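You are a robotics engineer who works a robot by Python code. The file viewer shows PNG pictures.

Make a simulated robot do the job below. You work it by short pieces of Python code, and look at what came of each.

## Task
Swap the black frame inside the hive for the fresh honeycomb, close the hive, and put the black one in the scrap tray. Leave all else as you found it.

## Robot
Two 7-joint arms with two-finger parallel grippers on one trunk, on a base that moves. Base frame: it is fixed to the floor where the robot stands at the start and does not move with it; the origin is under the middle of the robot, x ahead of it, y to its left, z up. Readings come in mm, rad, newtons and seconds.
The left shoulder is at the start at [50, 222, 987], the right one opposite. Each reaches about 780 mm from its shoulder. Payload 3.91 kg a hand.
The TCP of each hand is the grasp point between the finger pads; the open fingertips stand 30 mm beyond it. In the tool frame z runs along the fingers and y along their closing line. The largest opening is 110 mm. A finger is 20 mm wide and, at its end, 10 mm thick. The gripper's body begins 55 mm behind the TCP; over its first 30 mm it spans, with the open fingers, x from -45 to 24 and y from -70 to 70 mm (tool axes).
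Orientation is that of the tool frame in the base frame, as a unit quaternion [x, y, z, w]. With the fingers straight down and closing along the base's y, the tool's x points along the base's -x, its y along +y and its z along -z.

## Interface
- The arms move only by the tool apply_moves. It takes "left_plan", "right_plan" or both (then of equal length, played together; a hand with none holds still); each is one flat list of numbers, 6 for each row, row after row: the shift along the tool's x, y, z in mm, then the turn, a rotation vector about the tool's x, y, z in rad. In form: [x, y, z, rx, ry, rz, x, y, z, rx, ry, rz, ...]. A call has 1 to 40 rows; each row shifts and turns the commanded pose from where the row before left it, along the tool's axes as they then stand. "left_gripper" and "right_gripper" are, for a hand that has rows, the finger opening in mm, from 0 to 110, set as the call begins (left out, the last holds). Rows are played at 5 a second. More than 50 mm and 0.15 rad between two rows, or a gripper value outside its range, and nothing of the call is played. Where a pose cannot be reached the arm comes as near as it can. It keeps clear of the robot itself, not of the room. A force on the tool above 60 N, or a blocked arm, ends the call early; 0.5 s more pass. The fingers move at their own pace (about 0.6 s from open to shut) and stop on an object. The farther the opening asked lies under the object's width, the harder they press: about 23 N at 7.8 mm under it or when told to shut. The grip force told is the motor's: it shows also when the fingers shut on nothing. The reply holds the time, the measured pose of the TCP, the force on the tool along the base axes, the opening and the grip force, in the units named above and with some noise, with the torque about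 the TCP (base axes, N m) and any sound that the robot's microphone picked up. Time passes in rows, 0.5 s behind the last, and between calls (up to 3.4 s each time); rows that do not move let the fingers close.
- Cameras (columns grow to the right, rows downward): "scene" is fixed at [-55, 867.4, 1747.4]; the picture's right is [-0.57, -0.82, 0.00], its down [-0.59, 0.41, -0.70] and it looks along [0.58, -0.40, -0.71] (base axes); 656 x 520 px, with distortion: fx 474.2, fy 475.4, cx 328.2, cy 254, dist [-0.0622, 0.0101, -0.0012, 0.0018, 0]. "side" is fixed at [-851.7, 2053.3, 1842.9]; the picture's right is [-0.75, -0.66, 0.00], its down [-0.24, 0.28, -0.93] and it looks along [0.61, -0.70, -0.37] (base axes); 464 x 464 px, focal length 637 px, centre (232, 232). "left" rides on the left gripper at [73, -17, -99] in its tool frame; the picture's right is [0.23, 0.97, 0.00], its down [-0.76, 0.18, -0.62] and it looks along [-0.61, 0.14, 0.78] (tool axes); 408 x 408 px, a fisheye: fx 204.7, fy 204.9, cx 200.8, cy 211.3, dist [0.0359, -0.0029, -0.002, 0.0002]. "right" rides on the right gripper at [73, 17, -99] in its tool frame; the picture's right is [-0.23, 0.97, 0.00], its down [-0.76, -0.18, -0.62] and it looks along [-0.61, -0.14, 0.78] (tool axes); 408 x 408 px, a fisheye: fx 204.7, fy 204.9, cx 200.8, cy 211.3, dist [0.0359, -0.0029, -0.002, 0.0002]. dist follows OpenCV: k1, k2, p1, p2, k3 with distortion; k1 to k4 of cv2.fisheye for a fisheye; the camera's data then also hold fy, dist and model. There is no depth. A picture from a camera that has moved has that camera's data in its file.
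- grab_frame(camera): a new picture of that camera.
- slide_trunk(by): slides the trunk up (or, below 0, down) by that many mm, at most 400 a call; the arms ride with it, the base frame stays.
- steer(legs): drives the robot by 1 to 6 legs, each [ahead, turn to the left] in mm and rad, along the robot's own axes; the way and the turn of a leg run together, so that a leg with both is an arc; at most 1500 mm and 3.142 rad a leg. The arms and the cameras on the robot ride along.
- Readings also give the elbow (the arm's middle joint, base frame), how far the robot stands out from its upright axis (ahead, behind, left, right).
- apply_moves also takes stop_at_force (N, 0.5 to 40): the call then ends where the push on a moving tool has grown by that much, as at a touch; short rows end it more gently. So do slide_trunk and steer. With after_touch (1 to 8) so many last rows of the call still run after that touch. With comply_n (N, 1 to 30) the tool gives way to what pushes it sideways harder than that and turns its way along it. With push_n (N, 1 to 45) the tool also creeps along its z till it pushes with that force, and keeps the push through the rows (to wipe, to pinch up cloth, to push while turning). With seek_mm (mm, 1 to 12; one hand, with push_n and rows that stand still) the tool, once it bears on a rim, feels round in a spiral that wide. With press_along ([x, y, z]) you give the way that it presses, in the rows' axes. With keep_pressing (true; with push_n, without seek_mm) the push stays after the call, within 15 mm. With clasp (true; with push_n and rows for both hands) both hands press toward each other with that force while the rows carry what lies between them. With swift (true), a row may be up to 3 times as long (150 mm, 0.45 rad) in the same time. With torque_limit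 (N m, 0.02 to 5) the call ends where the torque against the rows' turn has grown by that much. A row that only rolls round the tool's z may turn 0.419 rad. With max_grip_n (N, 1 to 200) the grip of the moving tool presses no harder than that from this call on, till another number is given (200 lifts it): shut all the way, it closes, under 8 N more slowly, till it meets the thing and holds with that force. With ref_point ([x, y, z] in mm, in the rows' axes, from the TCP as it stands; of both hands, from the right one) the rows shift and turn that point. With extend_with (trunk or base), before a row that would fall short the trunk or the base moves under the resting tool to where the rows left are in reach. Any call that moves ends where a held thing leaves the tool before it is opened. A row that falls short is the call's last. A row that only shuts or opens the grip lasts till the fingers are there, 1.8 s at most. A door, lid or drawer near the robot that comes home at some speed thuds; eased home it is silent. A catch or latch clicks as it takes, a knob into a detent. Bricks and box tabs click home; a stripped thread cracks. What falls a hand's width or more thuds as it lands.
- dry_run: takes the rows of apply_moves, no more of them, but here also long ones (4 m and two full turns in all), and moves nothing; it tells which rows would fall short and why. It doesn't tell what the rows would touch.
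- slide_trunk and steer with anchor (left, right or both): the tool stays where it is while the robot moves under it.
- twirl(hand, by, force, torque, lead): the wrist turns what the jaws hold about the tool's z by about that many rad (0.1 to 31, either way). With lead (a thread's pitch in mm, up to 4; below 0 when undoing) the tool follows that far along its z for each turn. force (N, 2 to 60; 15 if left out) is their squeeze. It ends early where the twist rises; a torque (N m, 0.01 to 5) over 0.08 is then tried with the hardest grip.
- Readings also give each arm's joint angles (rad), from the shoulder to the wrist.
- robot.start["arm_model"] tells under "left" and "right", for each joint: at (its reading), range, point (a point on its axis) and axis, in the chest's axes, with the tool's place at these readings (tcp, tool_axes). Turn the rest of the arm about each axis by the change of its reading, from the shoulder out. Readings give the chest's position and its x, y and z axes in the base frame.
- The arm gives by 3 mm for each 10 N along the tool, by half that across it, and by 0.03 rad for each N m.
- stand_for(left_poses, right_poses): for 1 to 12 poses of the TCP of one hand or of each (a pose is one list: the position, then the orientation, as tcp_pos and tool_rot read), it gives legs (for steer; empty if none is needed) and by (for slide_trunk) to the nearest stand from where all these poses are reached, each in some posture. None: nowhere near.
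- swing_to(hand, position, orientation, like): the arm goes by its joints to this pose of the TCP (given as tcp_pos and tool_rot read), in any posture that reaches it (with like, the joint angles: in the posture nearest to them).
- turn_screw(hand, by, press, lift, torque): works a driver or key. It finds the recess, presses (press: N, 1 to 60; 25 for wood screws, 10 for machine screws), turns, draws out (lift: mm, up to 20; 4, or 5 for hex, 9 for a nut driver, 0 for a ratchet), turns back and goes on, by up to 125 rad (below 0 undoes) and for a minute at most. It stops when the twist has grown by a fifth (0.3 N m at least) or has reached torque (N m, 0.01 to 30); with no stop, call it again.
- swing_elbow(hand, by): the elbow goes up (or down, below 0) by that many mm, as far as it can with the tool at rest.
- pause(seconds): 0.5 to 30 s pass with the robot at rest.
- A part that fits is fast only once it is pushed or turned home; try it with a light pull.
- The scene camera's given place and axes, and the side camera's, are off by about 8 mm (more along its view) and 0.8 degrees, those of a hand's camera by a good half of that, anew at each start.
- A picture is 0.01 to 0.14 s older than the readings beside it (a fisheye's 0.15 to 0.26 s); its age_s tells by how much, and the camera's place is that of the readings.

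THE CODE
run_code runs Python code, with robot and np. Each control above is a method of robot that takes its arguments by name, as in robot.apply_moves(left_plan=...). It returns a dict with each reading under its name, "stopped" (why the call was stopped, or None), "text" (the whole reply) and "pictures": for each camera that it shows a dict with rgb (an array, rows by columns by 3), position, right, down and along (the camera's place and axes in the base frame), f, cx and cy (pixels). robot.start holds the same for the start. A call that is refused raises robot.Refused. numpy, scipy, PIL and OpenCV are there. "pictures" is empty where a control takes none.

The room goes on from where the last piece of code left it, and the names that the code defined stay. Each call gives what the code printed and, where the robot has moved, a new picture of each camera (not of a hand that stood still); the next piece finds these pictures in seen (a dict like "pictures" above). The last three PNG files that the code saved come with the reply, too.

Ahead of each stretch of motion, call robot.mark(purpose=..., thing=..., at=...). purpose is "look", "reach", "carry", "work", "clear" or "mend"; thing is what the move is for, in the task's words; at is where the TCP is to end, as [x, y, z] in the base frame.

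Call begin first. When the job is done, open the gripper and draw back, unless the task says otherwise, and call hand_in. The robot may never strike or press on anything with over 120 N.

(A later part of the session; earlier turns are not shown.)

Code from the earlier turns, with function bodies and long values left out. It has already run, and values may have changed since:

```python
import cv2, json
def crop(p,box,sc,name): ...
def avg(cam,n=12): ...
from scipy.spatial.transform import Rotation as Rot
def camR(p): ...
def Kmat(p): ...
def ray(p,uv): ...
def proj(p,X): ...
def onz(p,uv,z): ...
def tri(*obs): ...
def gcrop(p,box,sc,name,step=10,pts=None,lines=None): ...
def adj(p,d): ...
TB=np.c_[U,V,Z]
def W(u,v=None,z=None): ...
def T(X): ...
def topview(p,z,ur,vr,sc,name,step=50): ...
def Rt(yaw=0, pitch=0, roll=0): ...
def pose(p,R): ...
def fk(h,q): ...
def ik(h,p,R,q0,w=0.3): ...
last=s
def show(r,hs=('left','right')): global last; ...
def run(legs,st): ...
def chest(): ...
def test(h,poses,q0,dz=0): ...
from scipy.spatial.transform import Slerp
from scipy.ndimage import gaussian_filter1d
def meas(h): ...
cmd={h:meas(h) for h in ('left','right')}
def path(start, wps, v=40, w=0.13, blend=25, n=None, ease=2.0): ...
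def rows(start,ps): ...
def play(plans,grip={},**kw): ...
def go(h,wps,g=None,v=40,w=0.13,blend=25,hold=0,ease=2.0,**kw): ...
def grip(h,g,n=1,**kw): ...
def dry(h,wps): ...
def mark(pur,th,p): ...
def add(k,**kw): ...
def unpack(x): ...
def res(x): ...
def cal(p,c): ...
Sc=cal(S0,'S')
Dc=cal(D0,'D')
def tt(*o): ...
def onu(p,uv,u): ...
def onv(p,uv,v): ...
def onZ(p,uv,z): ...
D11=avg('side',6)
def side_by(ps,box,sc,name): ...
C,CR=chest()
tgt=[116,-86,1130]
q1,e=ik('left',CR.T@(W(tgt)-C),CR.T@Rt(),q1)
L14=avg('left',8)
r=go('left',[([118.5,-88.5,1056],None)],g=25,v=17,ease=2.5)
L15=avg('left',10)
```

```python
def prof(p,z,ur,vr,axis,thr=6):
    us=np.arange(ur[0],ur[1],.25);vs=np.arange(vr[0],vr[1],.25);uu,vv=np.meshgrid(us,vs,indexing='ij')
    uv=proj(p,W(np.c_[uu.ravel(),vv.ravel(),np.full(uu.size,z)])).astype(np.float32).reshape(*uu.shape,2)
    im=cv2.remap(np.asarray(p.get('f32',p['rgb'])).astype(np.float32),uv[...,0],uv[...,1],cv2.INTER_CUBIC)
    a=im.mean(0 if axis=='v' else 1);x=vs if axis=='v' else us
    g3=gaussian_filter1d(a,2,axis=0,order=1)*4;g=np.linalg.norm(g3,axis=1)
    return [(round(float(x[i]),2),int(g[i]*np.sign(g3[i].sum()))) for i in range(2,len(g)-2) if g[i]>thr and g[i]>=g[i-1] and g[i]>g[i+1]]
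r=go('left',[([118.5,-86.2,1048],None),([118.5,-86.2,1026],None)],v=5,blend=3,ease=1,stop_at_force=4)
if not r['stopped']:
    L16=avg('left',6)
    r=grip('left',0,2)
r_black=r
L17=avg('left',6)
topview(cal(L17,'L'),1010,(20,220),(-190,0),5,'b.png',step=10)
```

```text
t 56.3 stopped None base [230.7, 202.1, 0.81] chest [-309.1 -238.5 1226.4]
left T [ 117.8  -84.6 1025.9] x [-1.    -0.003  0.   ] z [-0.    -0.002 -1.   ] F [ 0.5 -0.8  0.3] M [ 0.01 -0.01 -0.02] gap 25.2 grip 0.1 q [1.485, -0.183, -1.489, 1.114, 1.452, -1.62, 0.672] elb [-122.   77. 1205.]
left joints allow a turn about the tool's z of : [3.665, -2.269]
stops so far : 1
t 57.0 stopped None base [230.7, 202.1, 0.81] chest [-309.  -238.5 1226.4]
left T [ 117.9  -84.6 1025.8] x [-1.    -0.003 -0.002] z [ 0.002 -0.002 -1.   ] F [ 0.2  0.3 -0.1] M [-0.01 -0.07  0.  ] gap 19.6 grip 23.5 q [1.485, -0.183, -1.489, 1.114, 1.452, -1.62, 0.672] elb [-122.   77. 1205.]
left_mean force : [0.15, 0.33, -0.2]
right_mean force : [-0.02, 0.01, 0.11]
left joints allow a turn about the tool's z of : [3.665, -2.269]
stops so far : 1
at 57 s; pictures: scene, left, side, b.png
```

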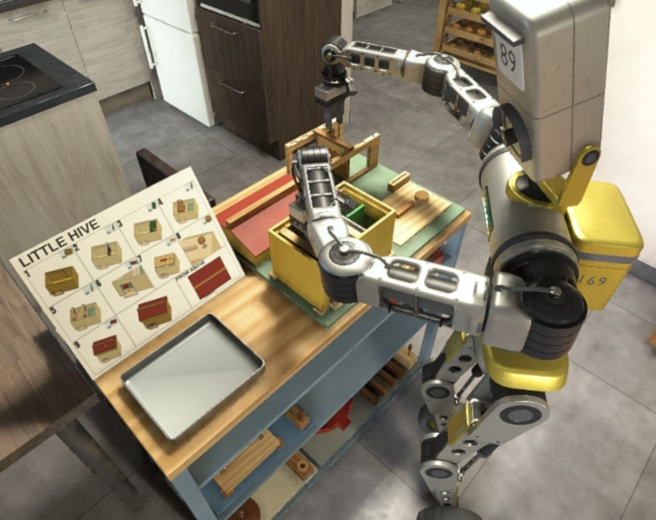

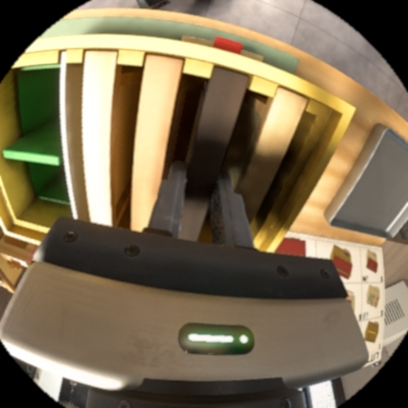

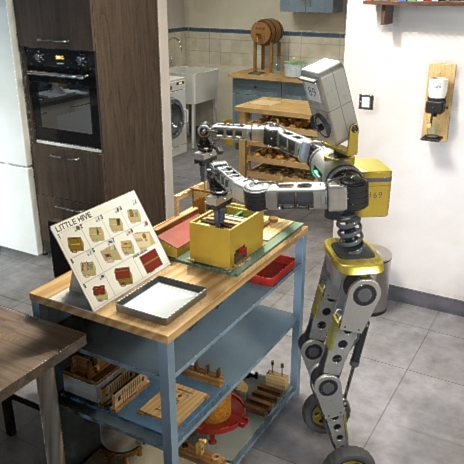

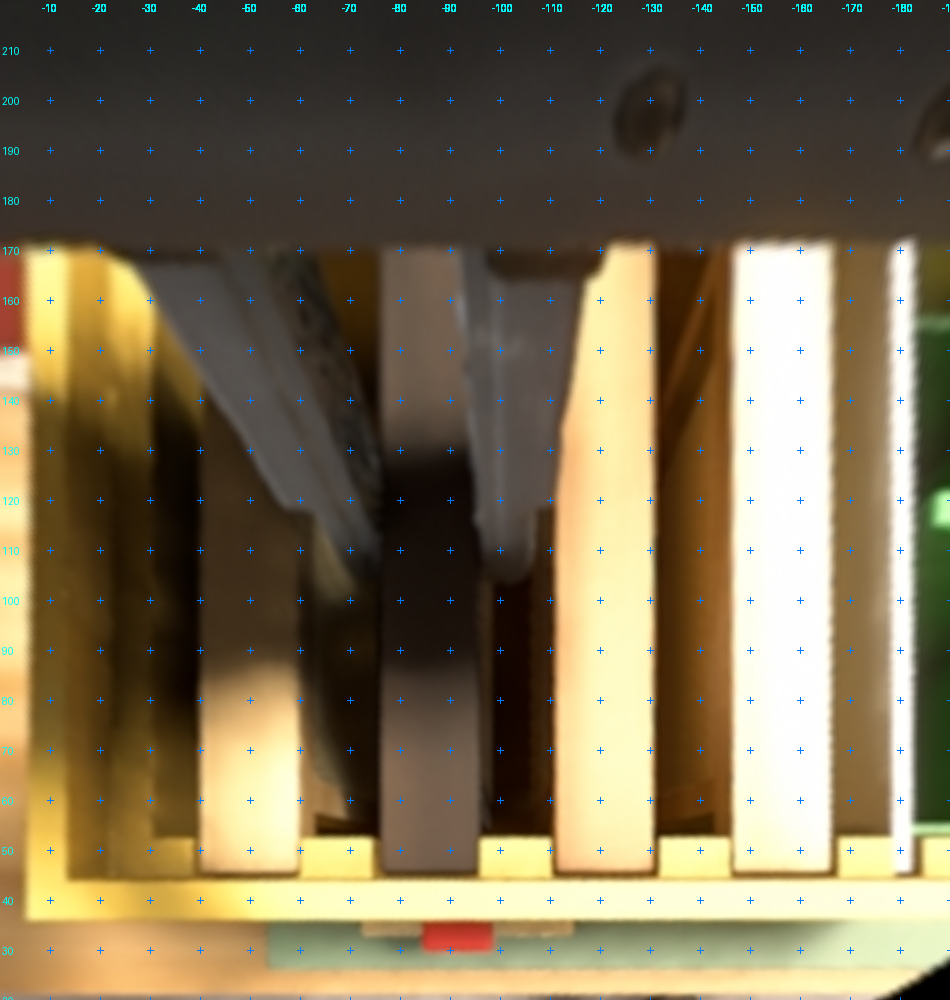

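```python
mark('carry','black frame',[118.5,-86,1170])
r=go('left',[([118.5,-86,1170],None)],v=14,ease=3)
L18=avg('left',6);S18=avg('scene',6);D18=avg('side',6)
gcrop(D18,(165,140,285,260),8,'a.png')
topview(cal(L18,'L'),1010,(20,220),(-290,0),4,'b.png',step=10)
```

```text
t 60.1 stopped None base [230.7, 202.1, 0.81] chest [-308.6 -239.2 1225.1]
left T [ 117.9  -86.3 1168.7] x [-1.    -0.003  0.   ] z [-0.    -0.002 -1.   ] F [ 0.1 -0.6 -1.6] M [-0.   -0.01  0.  ] gap 19.6 grip 22.8 q [1.782, -0.229, -1.368, 0.984, 1.662, -1.808, 0.628] elb [-121.   63. 1287.]
left joints allow a turn about the tool's z of : [3.491, -2.443]
stops so far : 1
at 60 s; pictures: scene, left, side, a.png, b.png
```

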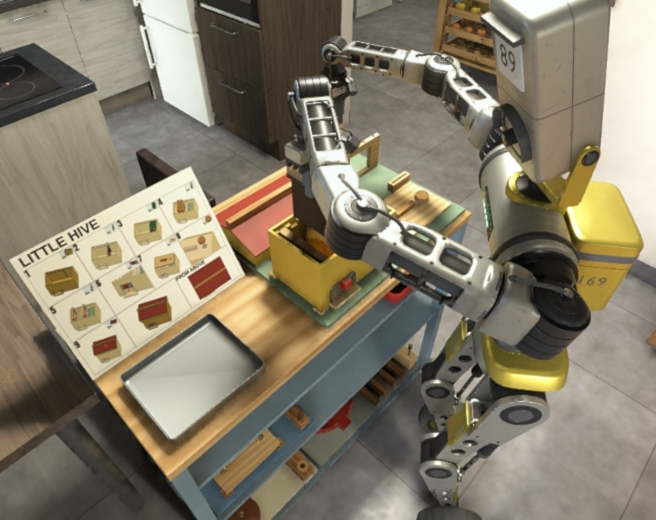

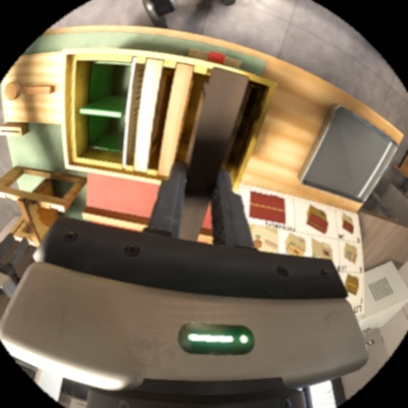

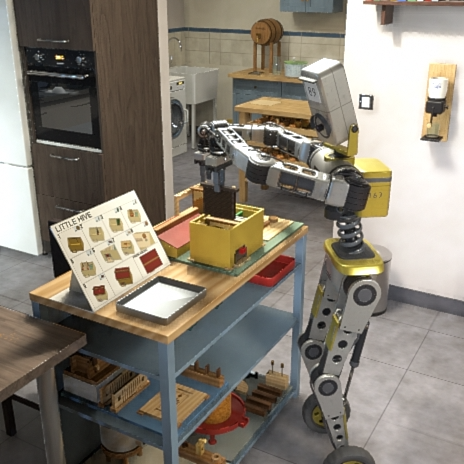

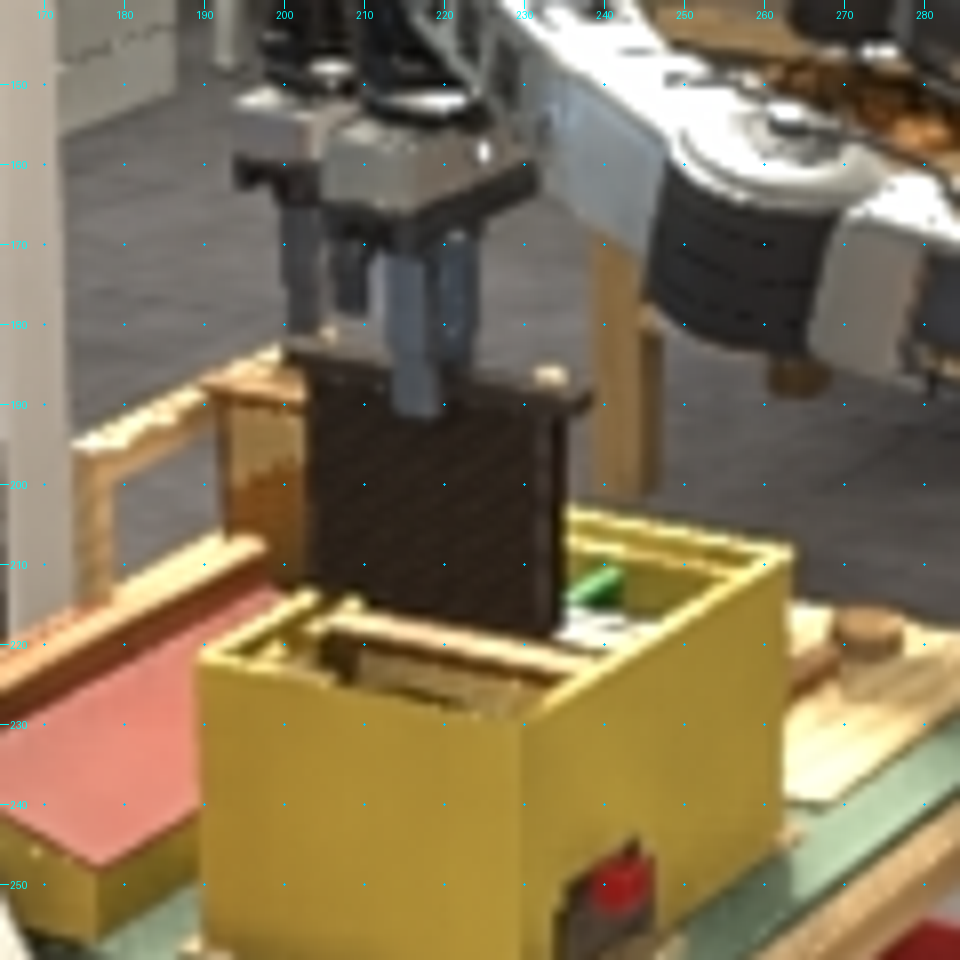

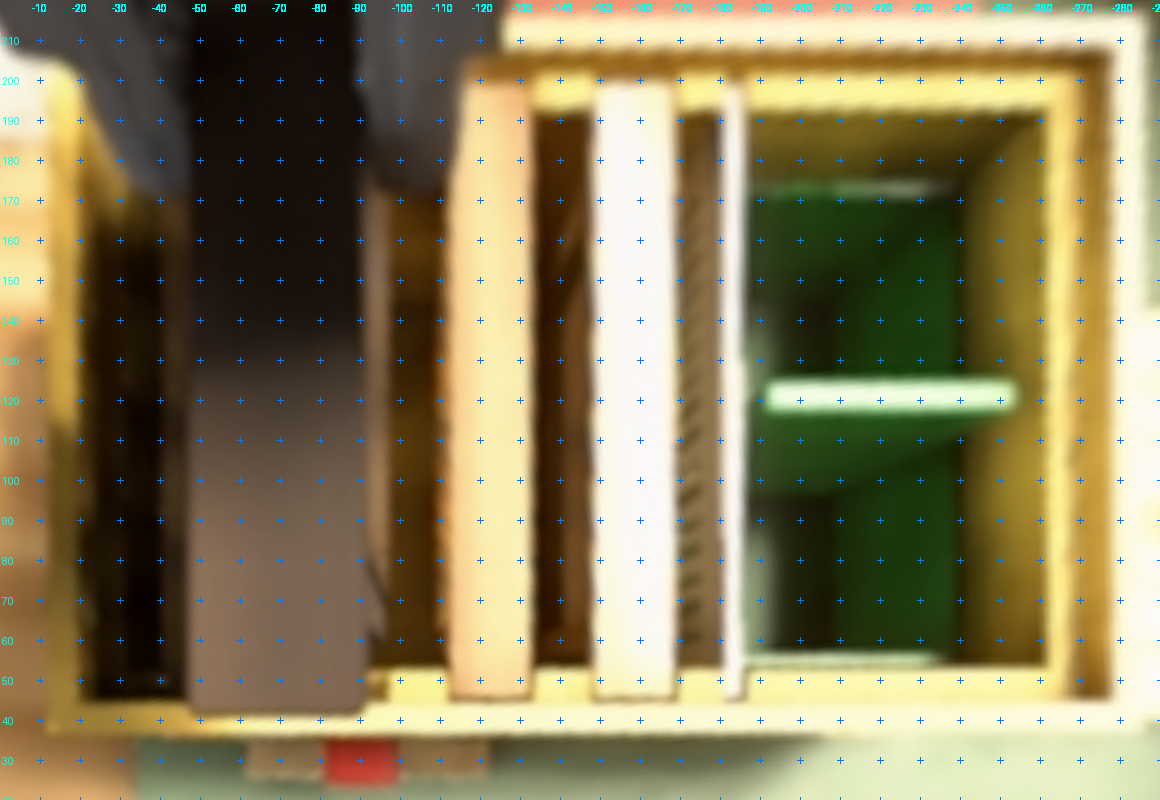

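```python
side_by([D11,D18],(180,175,270,245),7.5,'a.png')
ln=[(W(43,v,1010),W(194,v,1010)) for v in (-50,-86,-121.5,-157)]
gcrop(cal(D18,'D'),(180,175,270,245),12,'b.png',lines=ln)
gcrop(cal(S18,'S'),(255,150,365,280),8,'c.png',lines=ln)
print(onv(Dc,(222,219),-50),onv(Dc,(233.5,219),-77),onv(Dc,(233.5,191),-77))
```

```text
[  83.7  -50.  1044.3] [  52.1  -77.  1041.3] [  52.2  -77.  1145.9]
at 60 s; pictures: a.png, b.png, c.png
```

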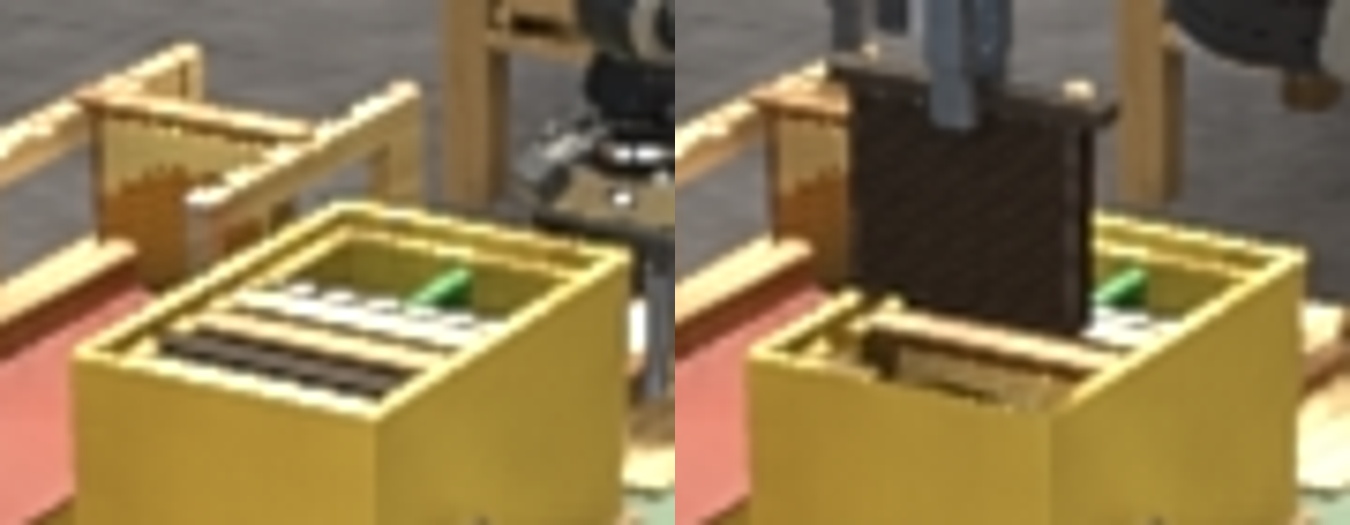

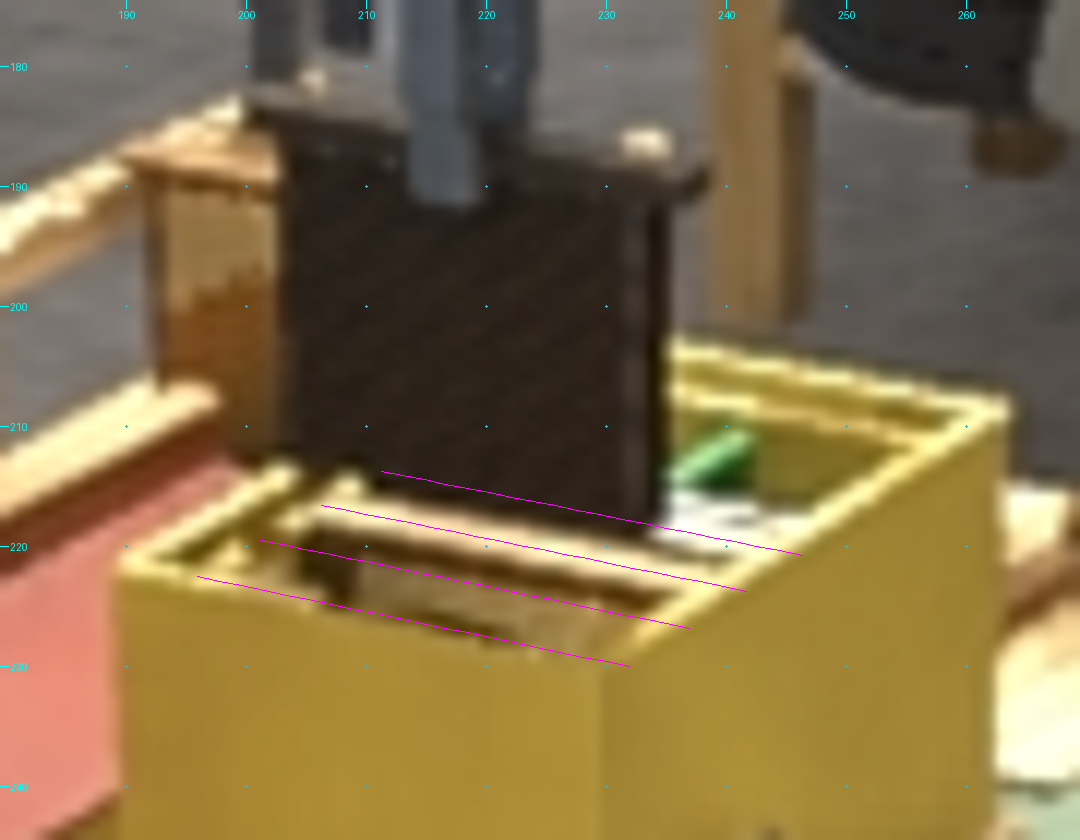

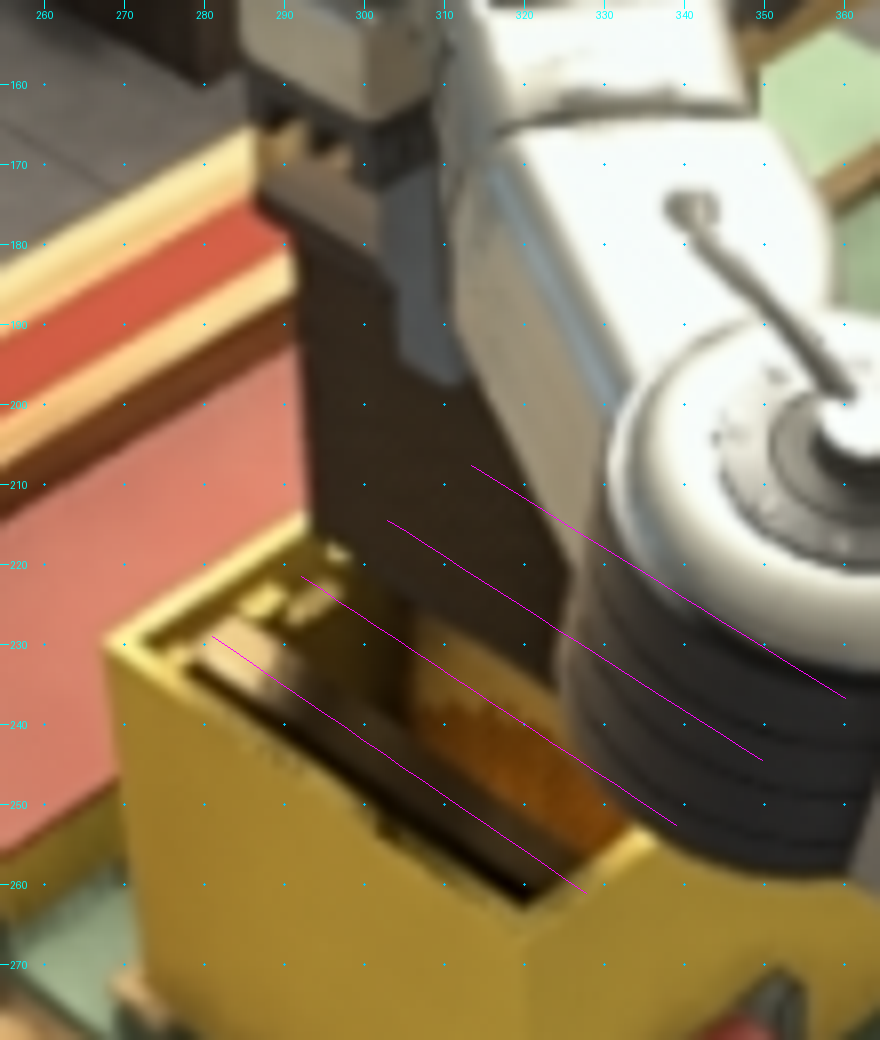

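```python
mark('carry','black frame',[80,265,1110])
r=go('left',[([112,30,1170],None),([80,265,1110],Rt(0,0,-12))],v=36,blend=60,ease=3,hold=1)
L19=avg('left',6);S19=avg('scene',8);D19=avg('side',6);R19=avg('right',8)
show(r,['right'])
gcrop(S19,(255,170,405,290),7,'a.png')
Rc=cal(R19,'R')
topview(Rc,1002,(300,500),(-500,-380),5.5,'b.png',step=10)
print(prof(Rc,1002,(340,370),(-460,-420),'v',10),prof(Rc,1002,(450,460),(-460,-420),'v',10),prof(Rc,1002,(310,490),(-446,-436),'u',8))
print('bar top from scene',onv(Sc,(351.5,147.7),-441),onv(Sc,(315,129),-441),onv(Dc,(220.5,191.5),-441))
gcrop(S19,(300,105,385,190),11,'c.png',step=5)
```

```text
t 63.4 stopped None base [230.7, 202.1, 0.81] chest [-308.8 -238.2 1226.8]
left T [  79.6  264.6 1110.2] x [-1.     0.004  0.   ] z [ 0.001  0.206 -0.979] F [-0.1 -0.7 -1.1] M [-0.03  0.01 -0.02] gap 19.6 grip 23.0 q [1.679, 0.312, -1.524, 0.894, 1.391, -1.688, -0.061] elb [-204.  194. 1260.]
left joints allow a turn about the tool's z of : [2.967, -3.142]
stops so far : 1
t 63.4 stopped None base [230.7, 202.1, 0.81] chest [-308.8 -238.2 1226.8]
right T [ 396.6 -442.1 1067.6] x [-1.    -0.001  0.004] z [-0.004 -0.002 -1.   ] F [-0.2 -0.1  0.2] M [0.03 0.01 0.  ] gap 35.7 grip 0.0 q [1.752, 1.171, -1.749, 0.941, -1.508, 1.607, -2.759] elb [ 124. -534. 1246.]
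left joints allow a turn about the tool's z of : [2.967, -3.142]
stops so far : 1
[(-449.5, -32), (-430.75, -42), (-426.75, -46)] [(-449.75, 51), (-430.25, -65)] [(317.0, -30), (321.75, -42), (324.0, 39), (387.0, -10), (420.0, 12), (470.75, 8), (474.0, -36)]
bar top from scene [ 320.8 -441.   993. ] [ 470.6 -441.   994. ] [ 321.4 -441.   997. ]
at 63 s; pictures: scene, left, side, a.png, b.png, c.png
```

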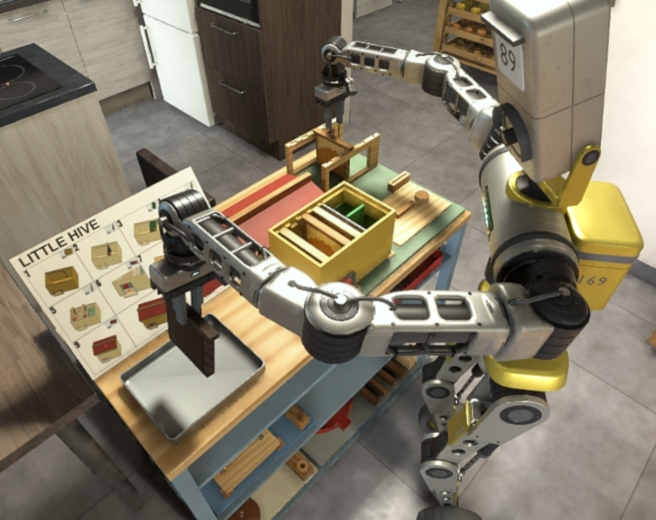

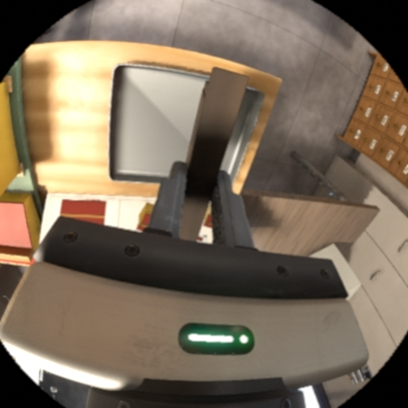

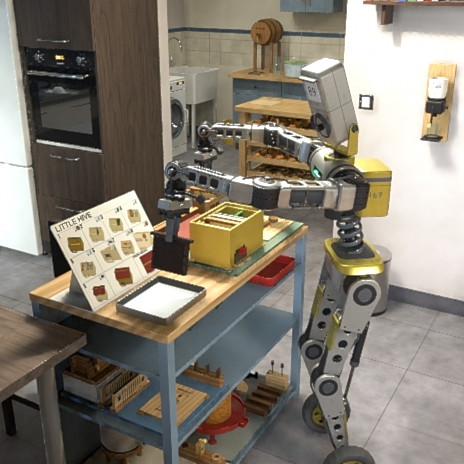

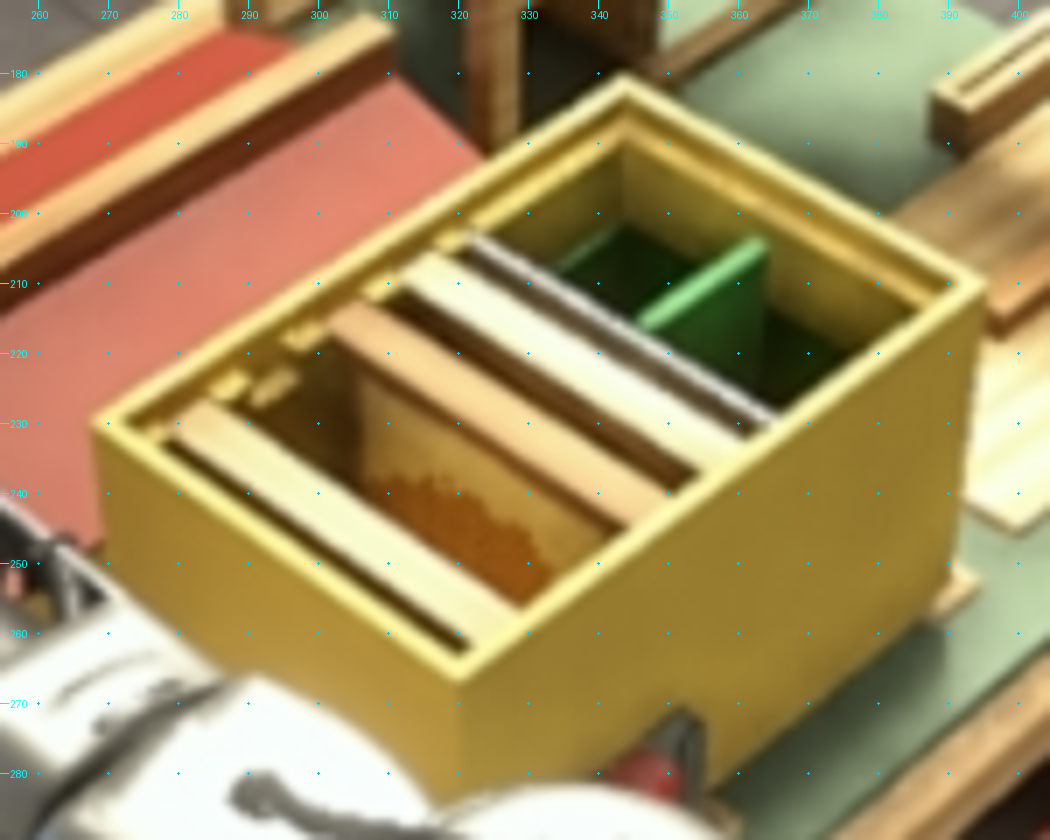

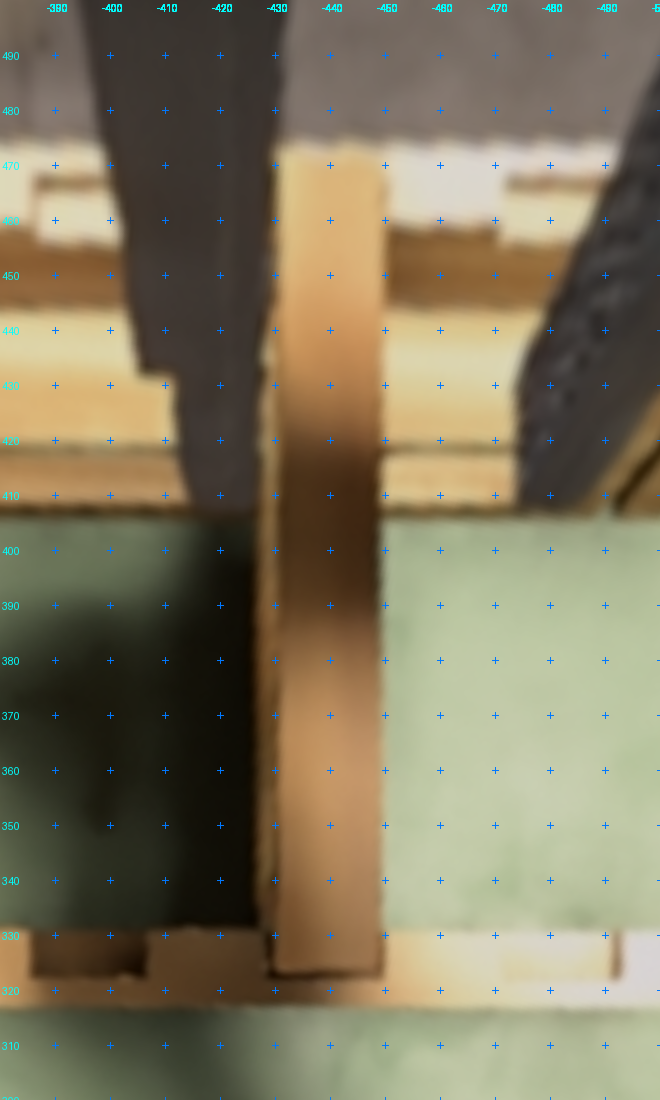

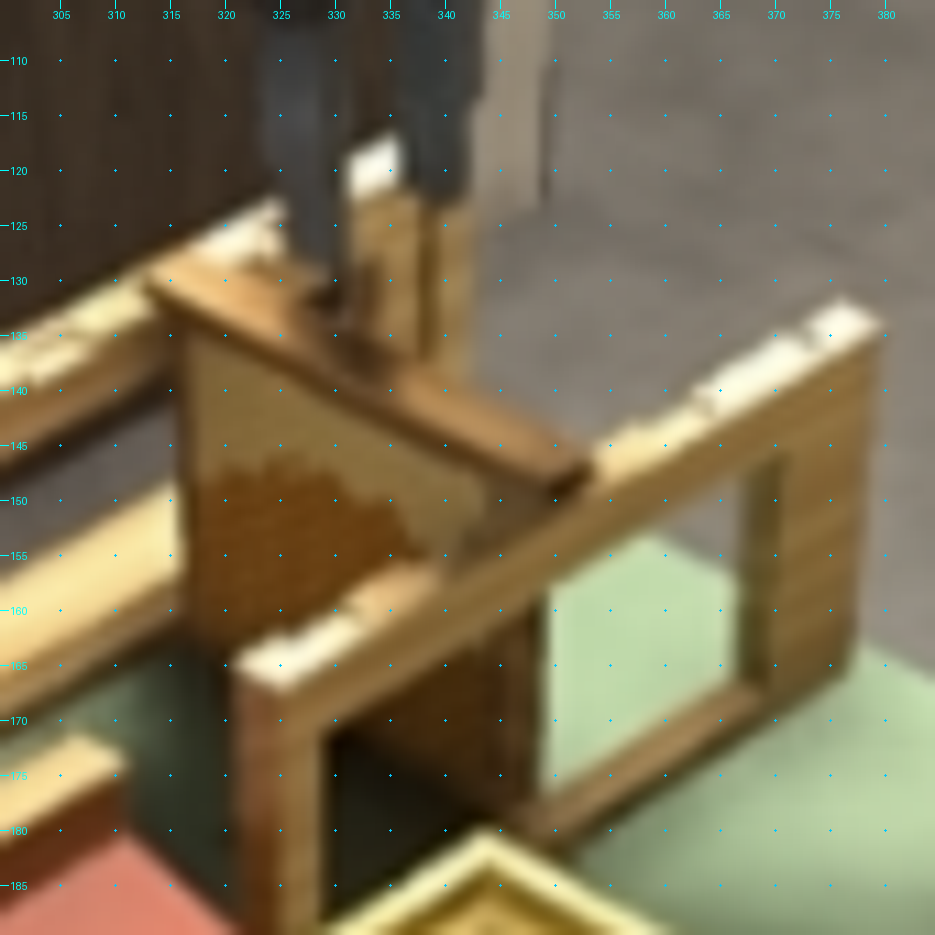

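```python
mark('reach','fresh honeycomb',[398,-440.5,1018])
r=go('right',[([398.3,-441,1050],None),([398.3,-441,1018],None)],v=13,blend=10,ease=2.5)
r=grip('right',0,2)
r_fresh=r
R20=avg('right',8);Rc=cal(R20,'R')
topview(Rc,1002,(300,460),(-500,-380),7,'b.png',step=10)
print(T(R20['position']),prof(Rc,1002,(340,370),(-460,-420),'v',6),prof(Rc,1002,(310,350),(-446,-436),'u',8))
```

```text
t 65.2 stopped None base [230.7, 202.1, 0.81] chest [-308.8 -238.2 1226.8]
right T [ 397.7 -441.3 1018.5] x [-1.    -0.001  0.004] z [-0.004 -0.002 -1.   ] F [-0.2  0.   0.2] M [0.02 0.03 0.  ] gap 35.7 grip 0.0 q [1.632, 1.164, -1.752, 0.929, -1.475, 1.489, -2.765] elb [ 125. -531. 1232.]
right joints allow a turn about the tool's z of : [5.76, -0.175]
stops so far : 1
t 65.9 stopped None base [230.7, 202.1, 0.81] chest [-308.8 -238.1 1226.8]
right T [ 397.8 -440.8 1018.6] x [-1.    -0.001  0.004] z [-0.004 -0.002 -1.   ] F [-0.2  1.1  0.2] M [-0.02  0.02 -0.04] gap 19.4 grip 23.4 q [1.632, 1.162, -1.752, 0.929, -1.475, 1.489, -2.765] elb [ 125. -531. 1232.]
left_mean force : [0.02, -0.02, -1.15]
right_mean force : [0.03, 0.58, 0.57]
right joints allow a turn about the tool's z of : [5.76, -0.175]
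stops so far : 1
[ 326.3714 -423.3582 1119.1   ] [(-450.25, -67), (-439.5, -11), (-432.25, -10), (-430.25, 31), (-427.75, -23), (-425.0, -54)] [(317.5, -95), (322.0, -28), (323.5, 50)]
at 66 s; pictures: scene, right, side, b.png
```

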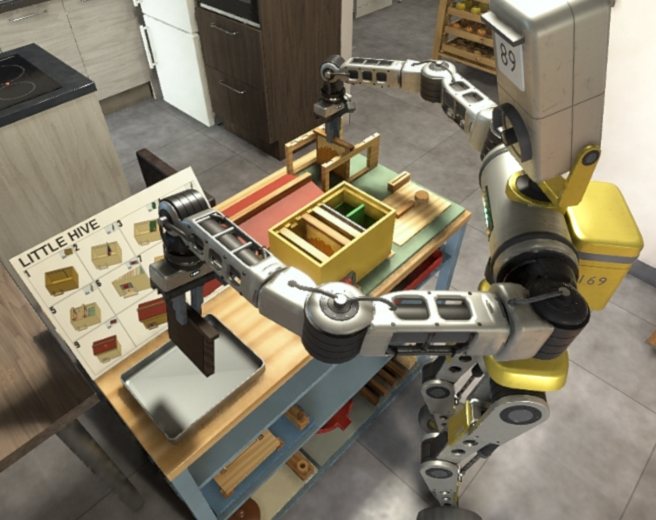

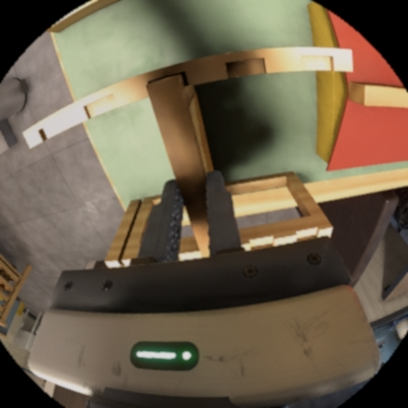

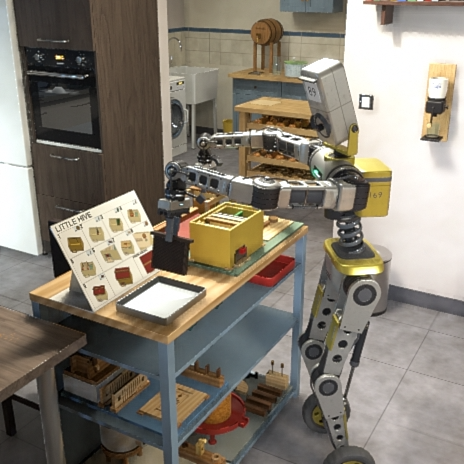

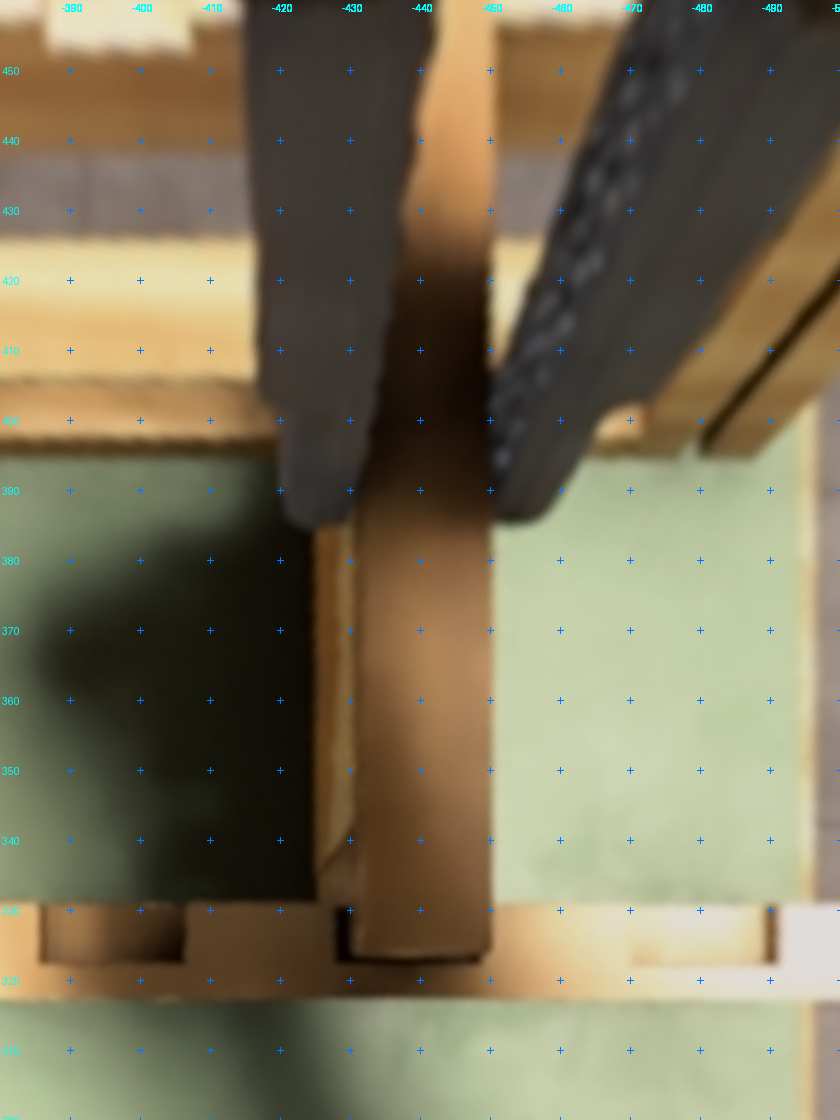

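```python
def path(start,wps,v=40,w=0.13,blend=25,n=None,ease=2.0):
    Ps=[start[0]];Rs=[start[1]];Vs=[0]
    for wp in wps:
        Ps.append(W(wp[0]));Rs.append(Rs[-1] if wp[1] is None else wp[1]);Vs.append(wp[2] if len(wp)>2 else v)
    Ps=np.array(Ps);tt=[0]
    for i in range(1,len(Ps)):
        tt.append(tt[-1]+max(np.linalg.norm(Ps[i]-Ps[i-1])/Vs[i],Rot.from_matrix(Rs[i-1].T@Rs[i]).magnitude()/w,1e-3))
    tt=np.array(tt);N=600;ts=np.linspace(0,tt[-1],N)
    P=np.array([np.interp(ts,tt,Ps[:,k]) for k in range(3)]).T
    Q=Slerp(tt,Rot.from_matrix(np.array(Rs)))(ts).as_quat()
    for i in range(1,N):
        if Q[i]@Q[i-1]<0:Q[i]*=-1
    if len(wps)>1 and blend>0:
        sg=min(blend/v/2/tt[-1]*N,N/6)
        def sm(A):
            E=np.r_[2*A[0]-A[:0:-1],A,2*A[-1]-A[-2::-1]];return gaussian_filter1d(E,sg,axis=0)[N-1:2*N-1]
        P=sm(P);Q=sm(Q)
    if n is None: n=int(np.ceil(tt[-1]+ease))
    k=np.arange(n)+.5;sp=np.minimum(1,np.minimum(k,n-k)/max(ease,1e-6));cs=np.cumsum(sp)/sp.sum()*(N-1)
    f=lambda A:np.array([np.interp(cs,np.arange(N),A[:,j]) for j in range(A.shape[1])]).T
    return list(zip(f(P),Rot.from_quat(f(Q)).as_matrix()))
wps=[([398.3,-440.7,1155],None,16),([300,-320,1180],None),([118.3,-85.7,1172],Rt())]
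print(np.array([T(p) for p,R in path(cmd['right'],wps,32,blend=50,ease=3)]).round())
mark('carry','fresh honeycomb',[118,-85.7,1027])
r=go('right',wps,v=32,blend=50,ease=3,hold=1)
R21=avg('right',10);S21=avg('scene',8);D21=avg('side',8);Rc=cal(R21,'R')
topview(Rc,1012,(20,220),(-200,0),6,'b.png',step=10)
gcrop(S21,(255,150,405,290),7,'a.png')
```

```text
[[ 398. -441. 1021.]
 [ 398. -441. 1029.]
 [ 398. -441. 1042.]
 [ 398. -441. 1058.]
 [ 398. -441. 1073.]
 [ 398. -441. 1089.]
 [ 398. -441. 1105.]
 [ 398. -441. 1121.]
 [ 398. -440. 1136.]
 [ 393. -435. 1150.]
 [ 380. -419. 1159.]
 [ 362. -396. 1164.]
 [ 342. -372. 1169.]
 [ 322. -347. 1174.]
 [ 303. -323. 1178.]
 [ 283. -298. 1179.]
 [ 264. -273. 1178.]
 [ 244. -248. 1178.]
 [ 225. -223. 1177.]
 [ 206. -198. 1176.]
 [ 186. -173. 1175.]
 [ 167. -148. 1174.]
 [ 147. -123. 1173.]
 [ 131. -102. 1173.]
 [ 122.  -90. 1172.]
 [ 118.  -86. 1172.]]
t 71.4 stopped None base [230.7, 202.1, 0.81] chest [-308.  -238.5 1226.3]
right T [ 120.   -85.9 1170.7] x [-1.    -0.001  0.004] z [-0.004 -0.002 -1.   ] F [-0.4 -0.5 -2. ] M [ 0.02 -0.   -0.01] gap 19.4 grip 23.2 q [1.93, 0.583, -1.604, 1.672, -1.25, 1.705, -1.417] elb [ 144. -371. 1315.]
right joints allow a turn about the tool's z of : [4.887, -1.571]
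stops so far : 1
at 71 s; pictures: scene, right, side, b.png, a.png
```

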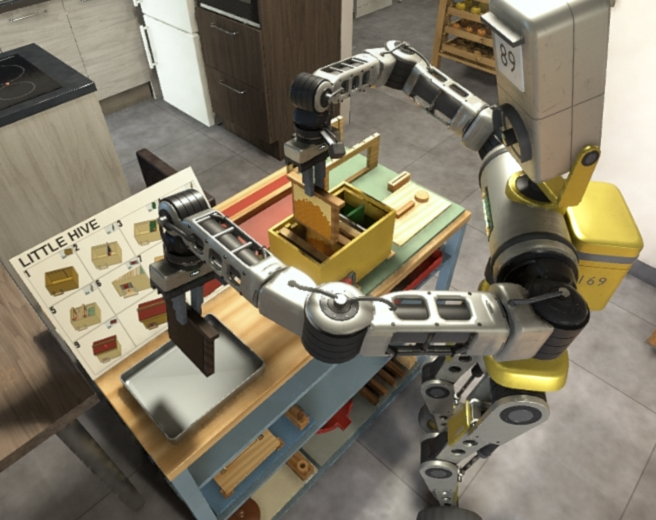

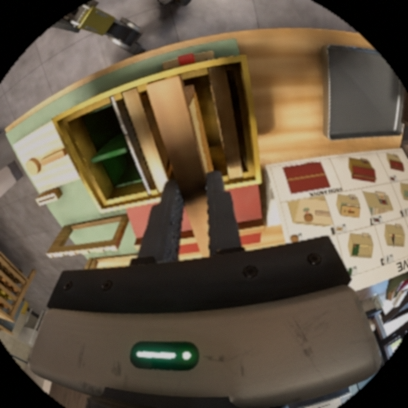

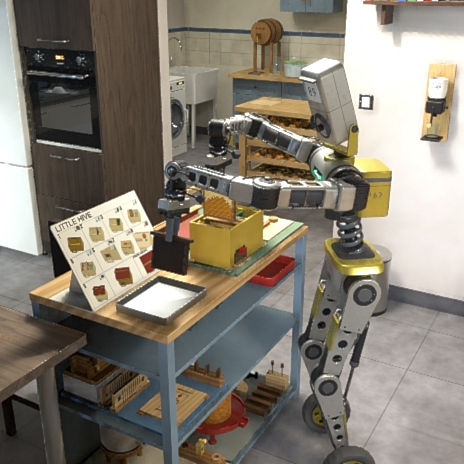

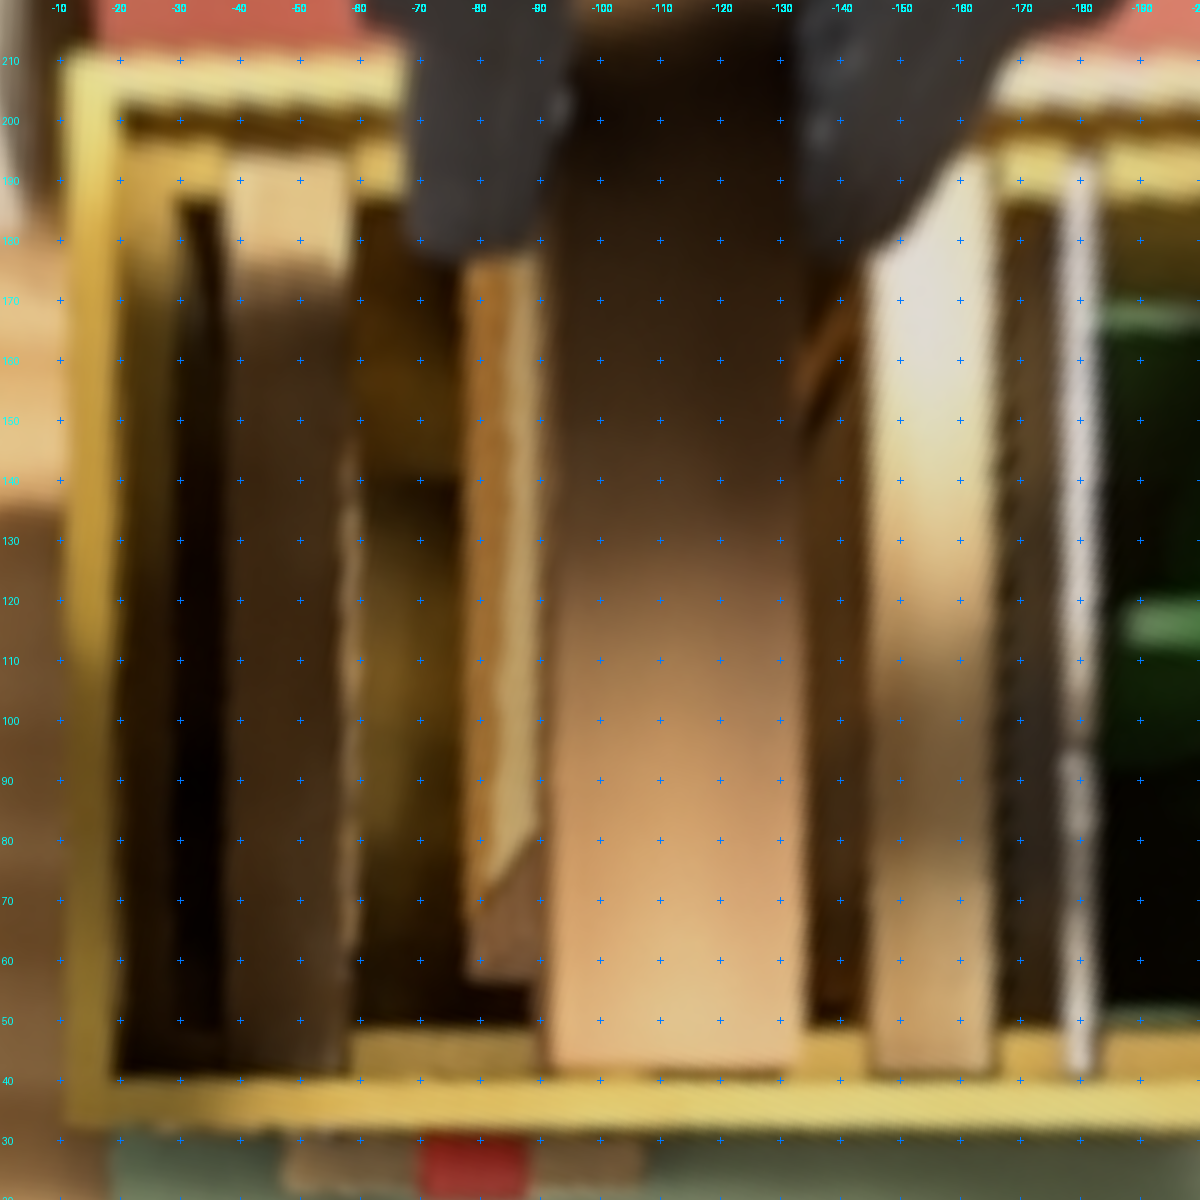

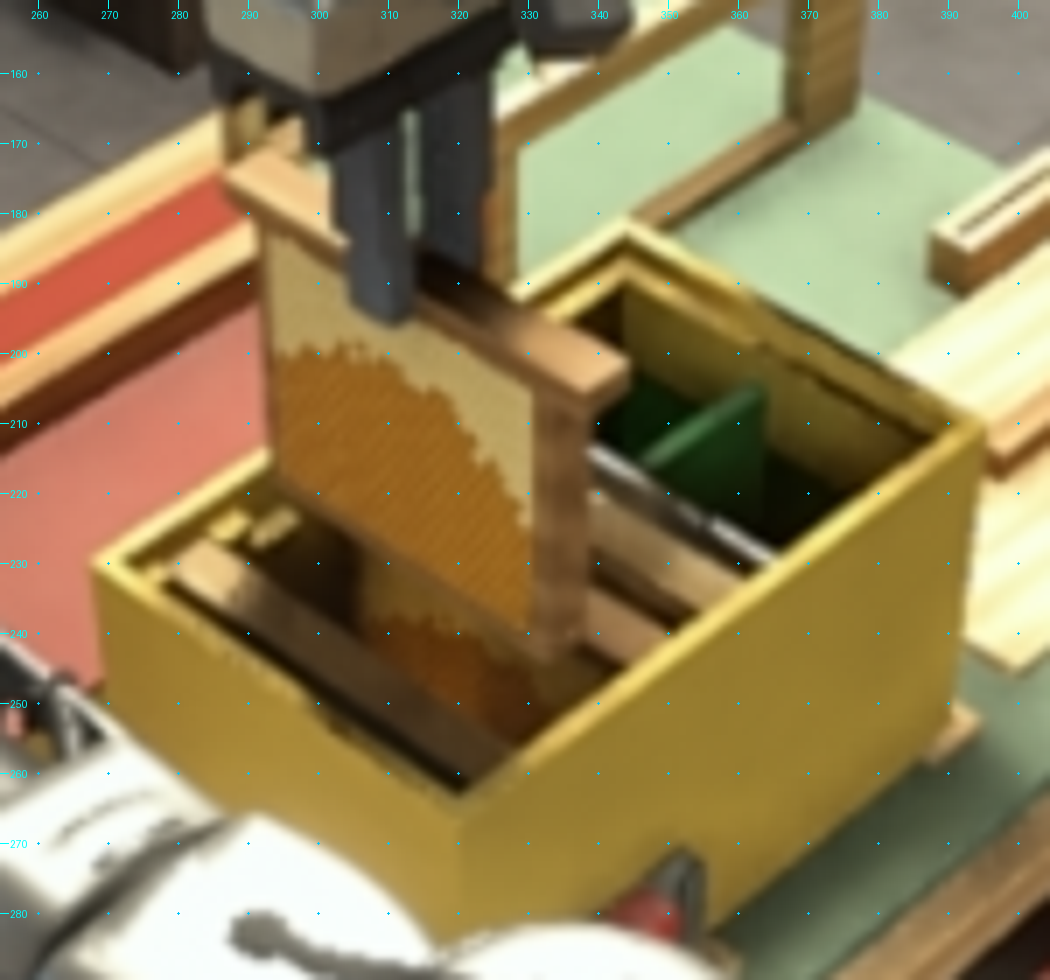

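```python
r=go('right',[([116.5,-84.7,1155],None),([116.5,-84.7,1054],None)],v=14,blend=10,ease=3,hold=1)
R22=avg('right',10);S22=avg('scene',8);Rc=cal(R22,'R')
zb=T(r['right_tcp_pos'])[2]-16.6
topview(Rc,1012,(20,180),(-170,-10),7,'b.png',step=10)
gcrop(S22,(255,170,385,280),8,'a.png')
print(T(Rc['position']))
print('bar',prof(Rc,zb,(55,75),(-105,-65),'v',8),prof(Rc,zb,(35,60),(-90,-80),'u',8))
print('ledge',prof(Rc,1012,(43,47),(-170,-30),'v',8))
print('nb',prof(Rc,1012,(60,80),(-170,-30),'v',8))
for v in (-48,-66,-120,-156): print(v,prof(Rc,1012,(25,60),(v-4,v+4),'u',5))
```

```text
t 74.1 stopped None base [230.8, 202.1, 0.81] chest [-307.9 -238.6 1226.6]
right T [ 117.7  -86.1 1055.4] x [-1.    -0.001  0.01 ] z [-0.01  -0.001 -1.   ] F [-0.1  0.2  0.3] M [ 0.01  0.15 -0.01] gap 19.4 grip 23.2 q [1.742, 0.611, -1.728, 1.775, -1.436, 1.485, -1.375] elb [ 158. -371. 1263.]
right joints allow a turn about the tool's z of : [4.363, -1.571]
stops so far : 1
[  43.5876  -63.9018 1154.1433]
bar [(-102.5, -86), (-99.5, 12), (-94.75, 107), (-76.0, -76), (-72.75, -28), (-69.75, -38)] [(36.5, 125), (40.0, -48), (42.0, 57)]
ledge [(-168.25, -78), (-166.0, 69), (-147.75, -16), (-146.0, 30), (-132.25, -96), (-130.25, 68), (-112.25, -38), (-110.25, 79), (-101.5, 19), (-78.5, -85), (-74.75, 10), (-66.5, 53), (-60.75, -57), (-59.25, 50), (-40.5, -46), (-38.75, 66)]
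nb [(-166.5, 101), (-146.5, -87), (-141.0, -23), (-130.75, 101), (-111.25, -74), (-107.75, 11), (-102.0, 92), (-78.75, -67), (-77.0, 10), (-74.5, -26), (-71.0, -34), (-60.0, 88), (-40.0, -82), (-31.0, 43)]
-48 [(26.0, -13), (28.75, -13), (34.75, 124), (42.25, -119), (44.0, 65)]
-66 [(26.5, 37), (28.25, -13), (32.5, -11), (34.75, 118), (42.5, -98), (44.75, 5), (47.0, 7), (50.5, -85)]
-120 [(26.5, -17), (34.75, 118), (42.25, -114), (44.0, 79), (46.75, 5)]
-156 [(32.25, -5), (34.5, 112), (42.0, -95), (44.0, 82), (46.75, 7)]
at 74 s; pictures: scene, right, side, b.png, a.png
```

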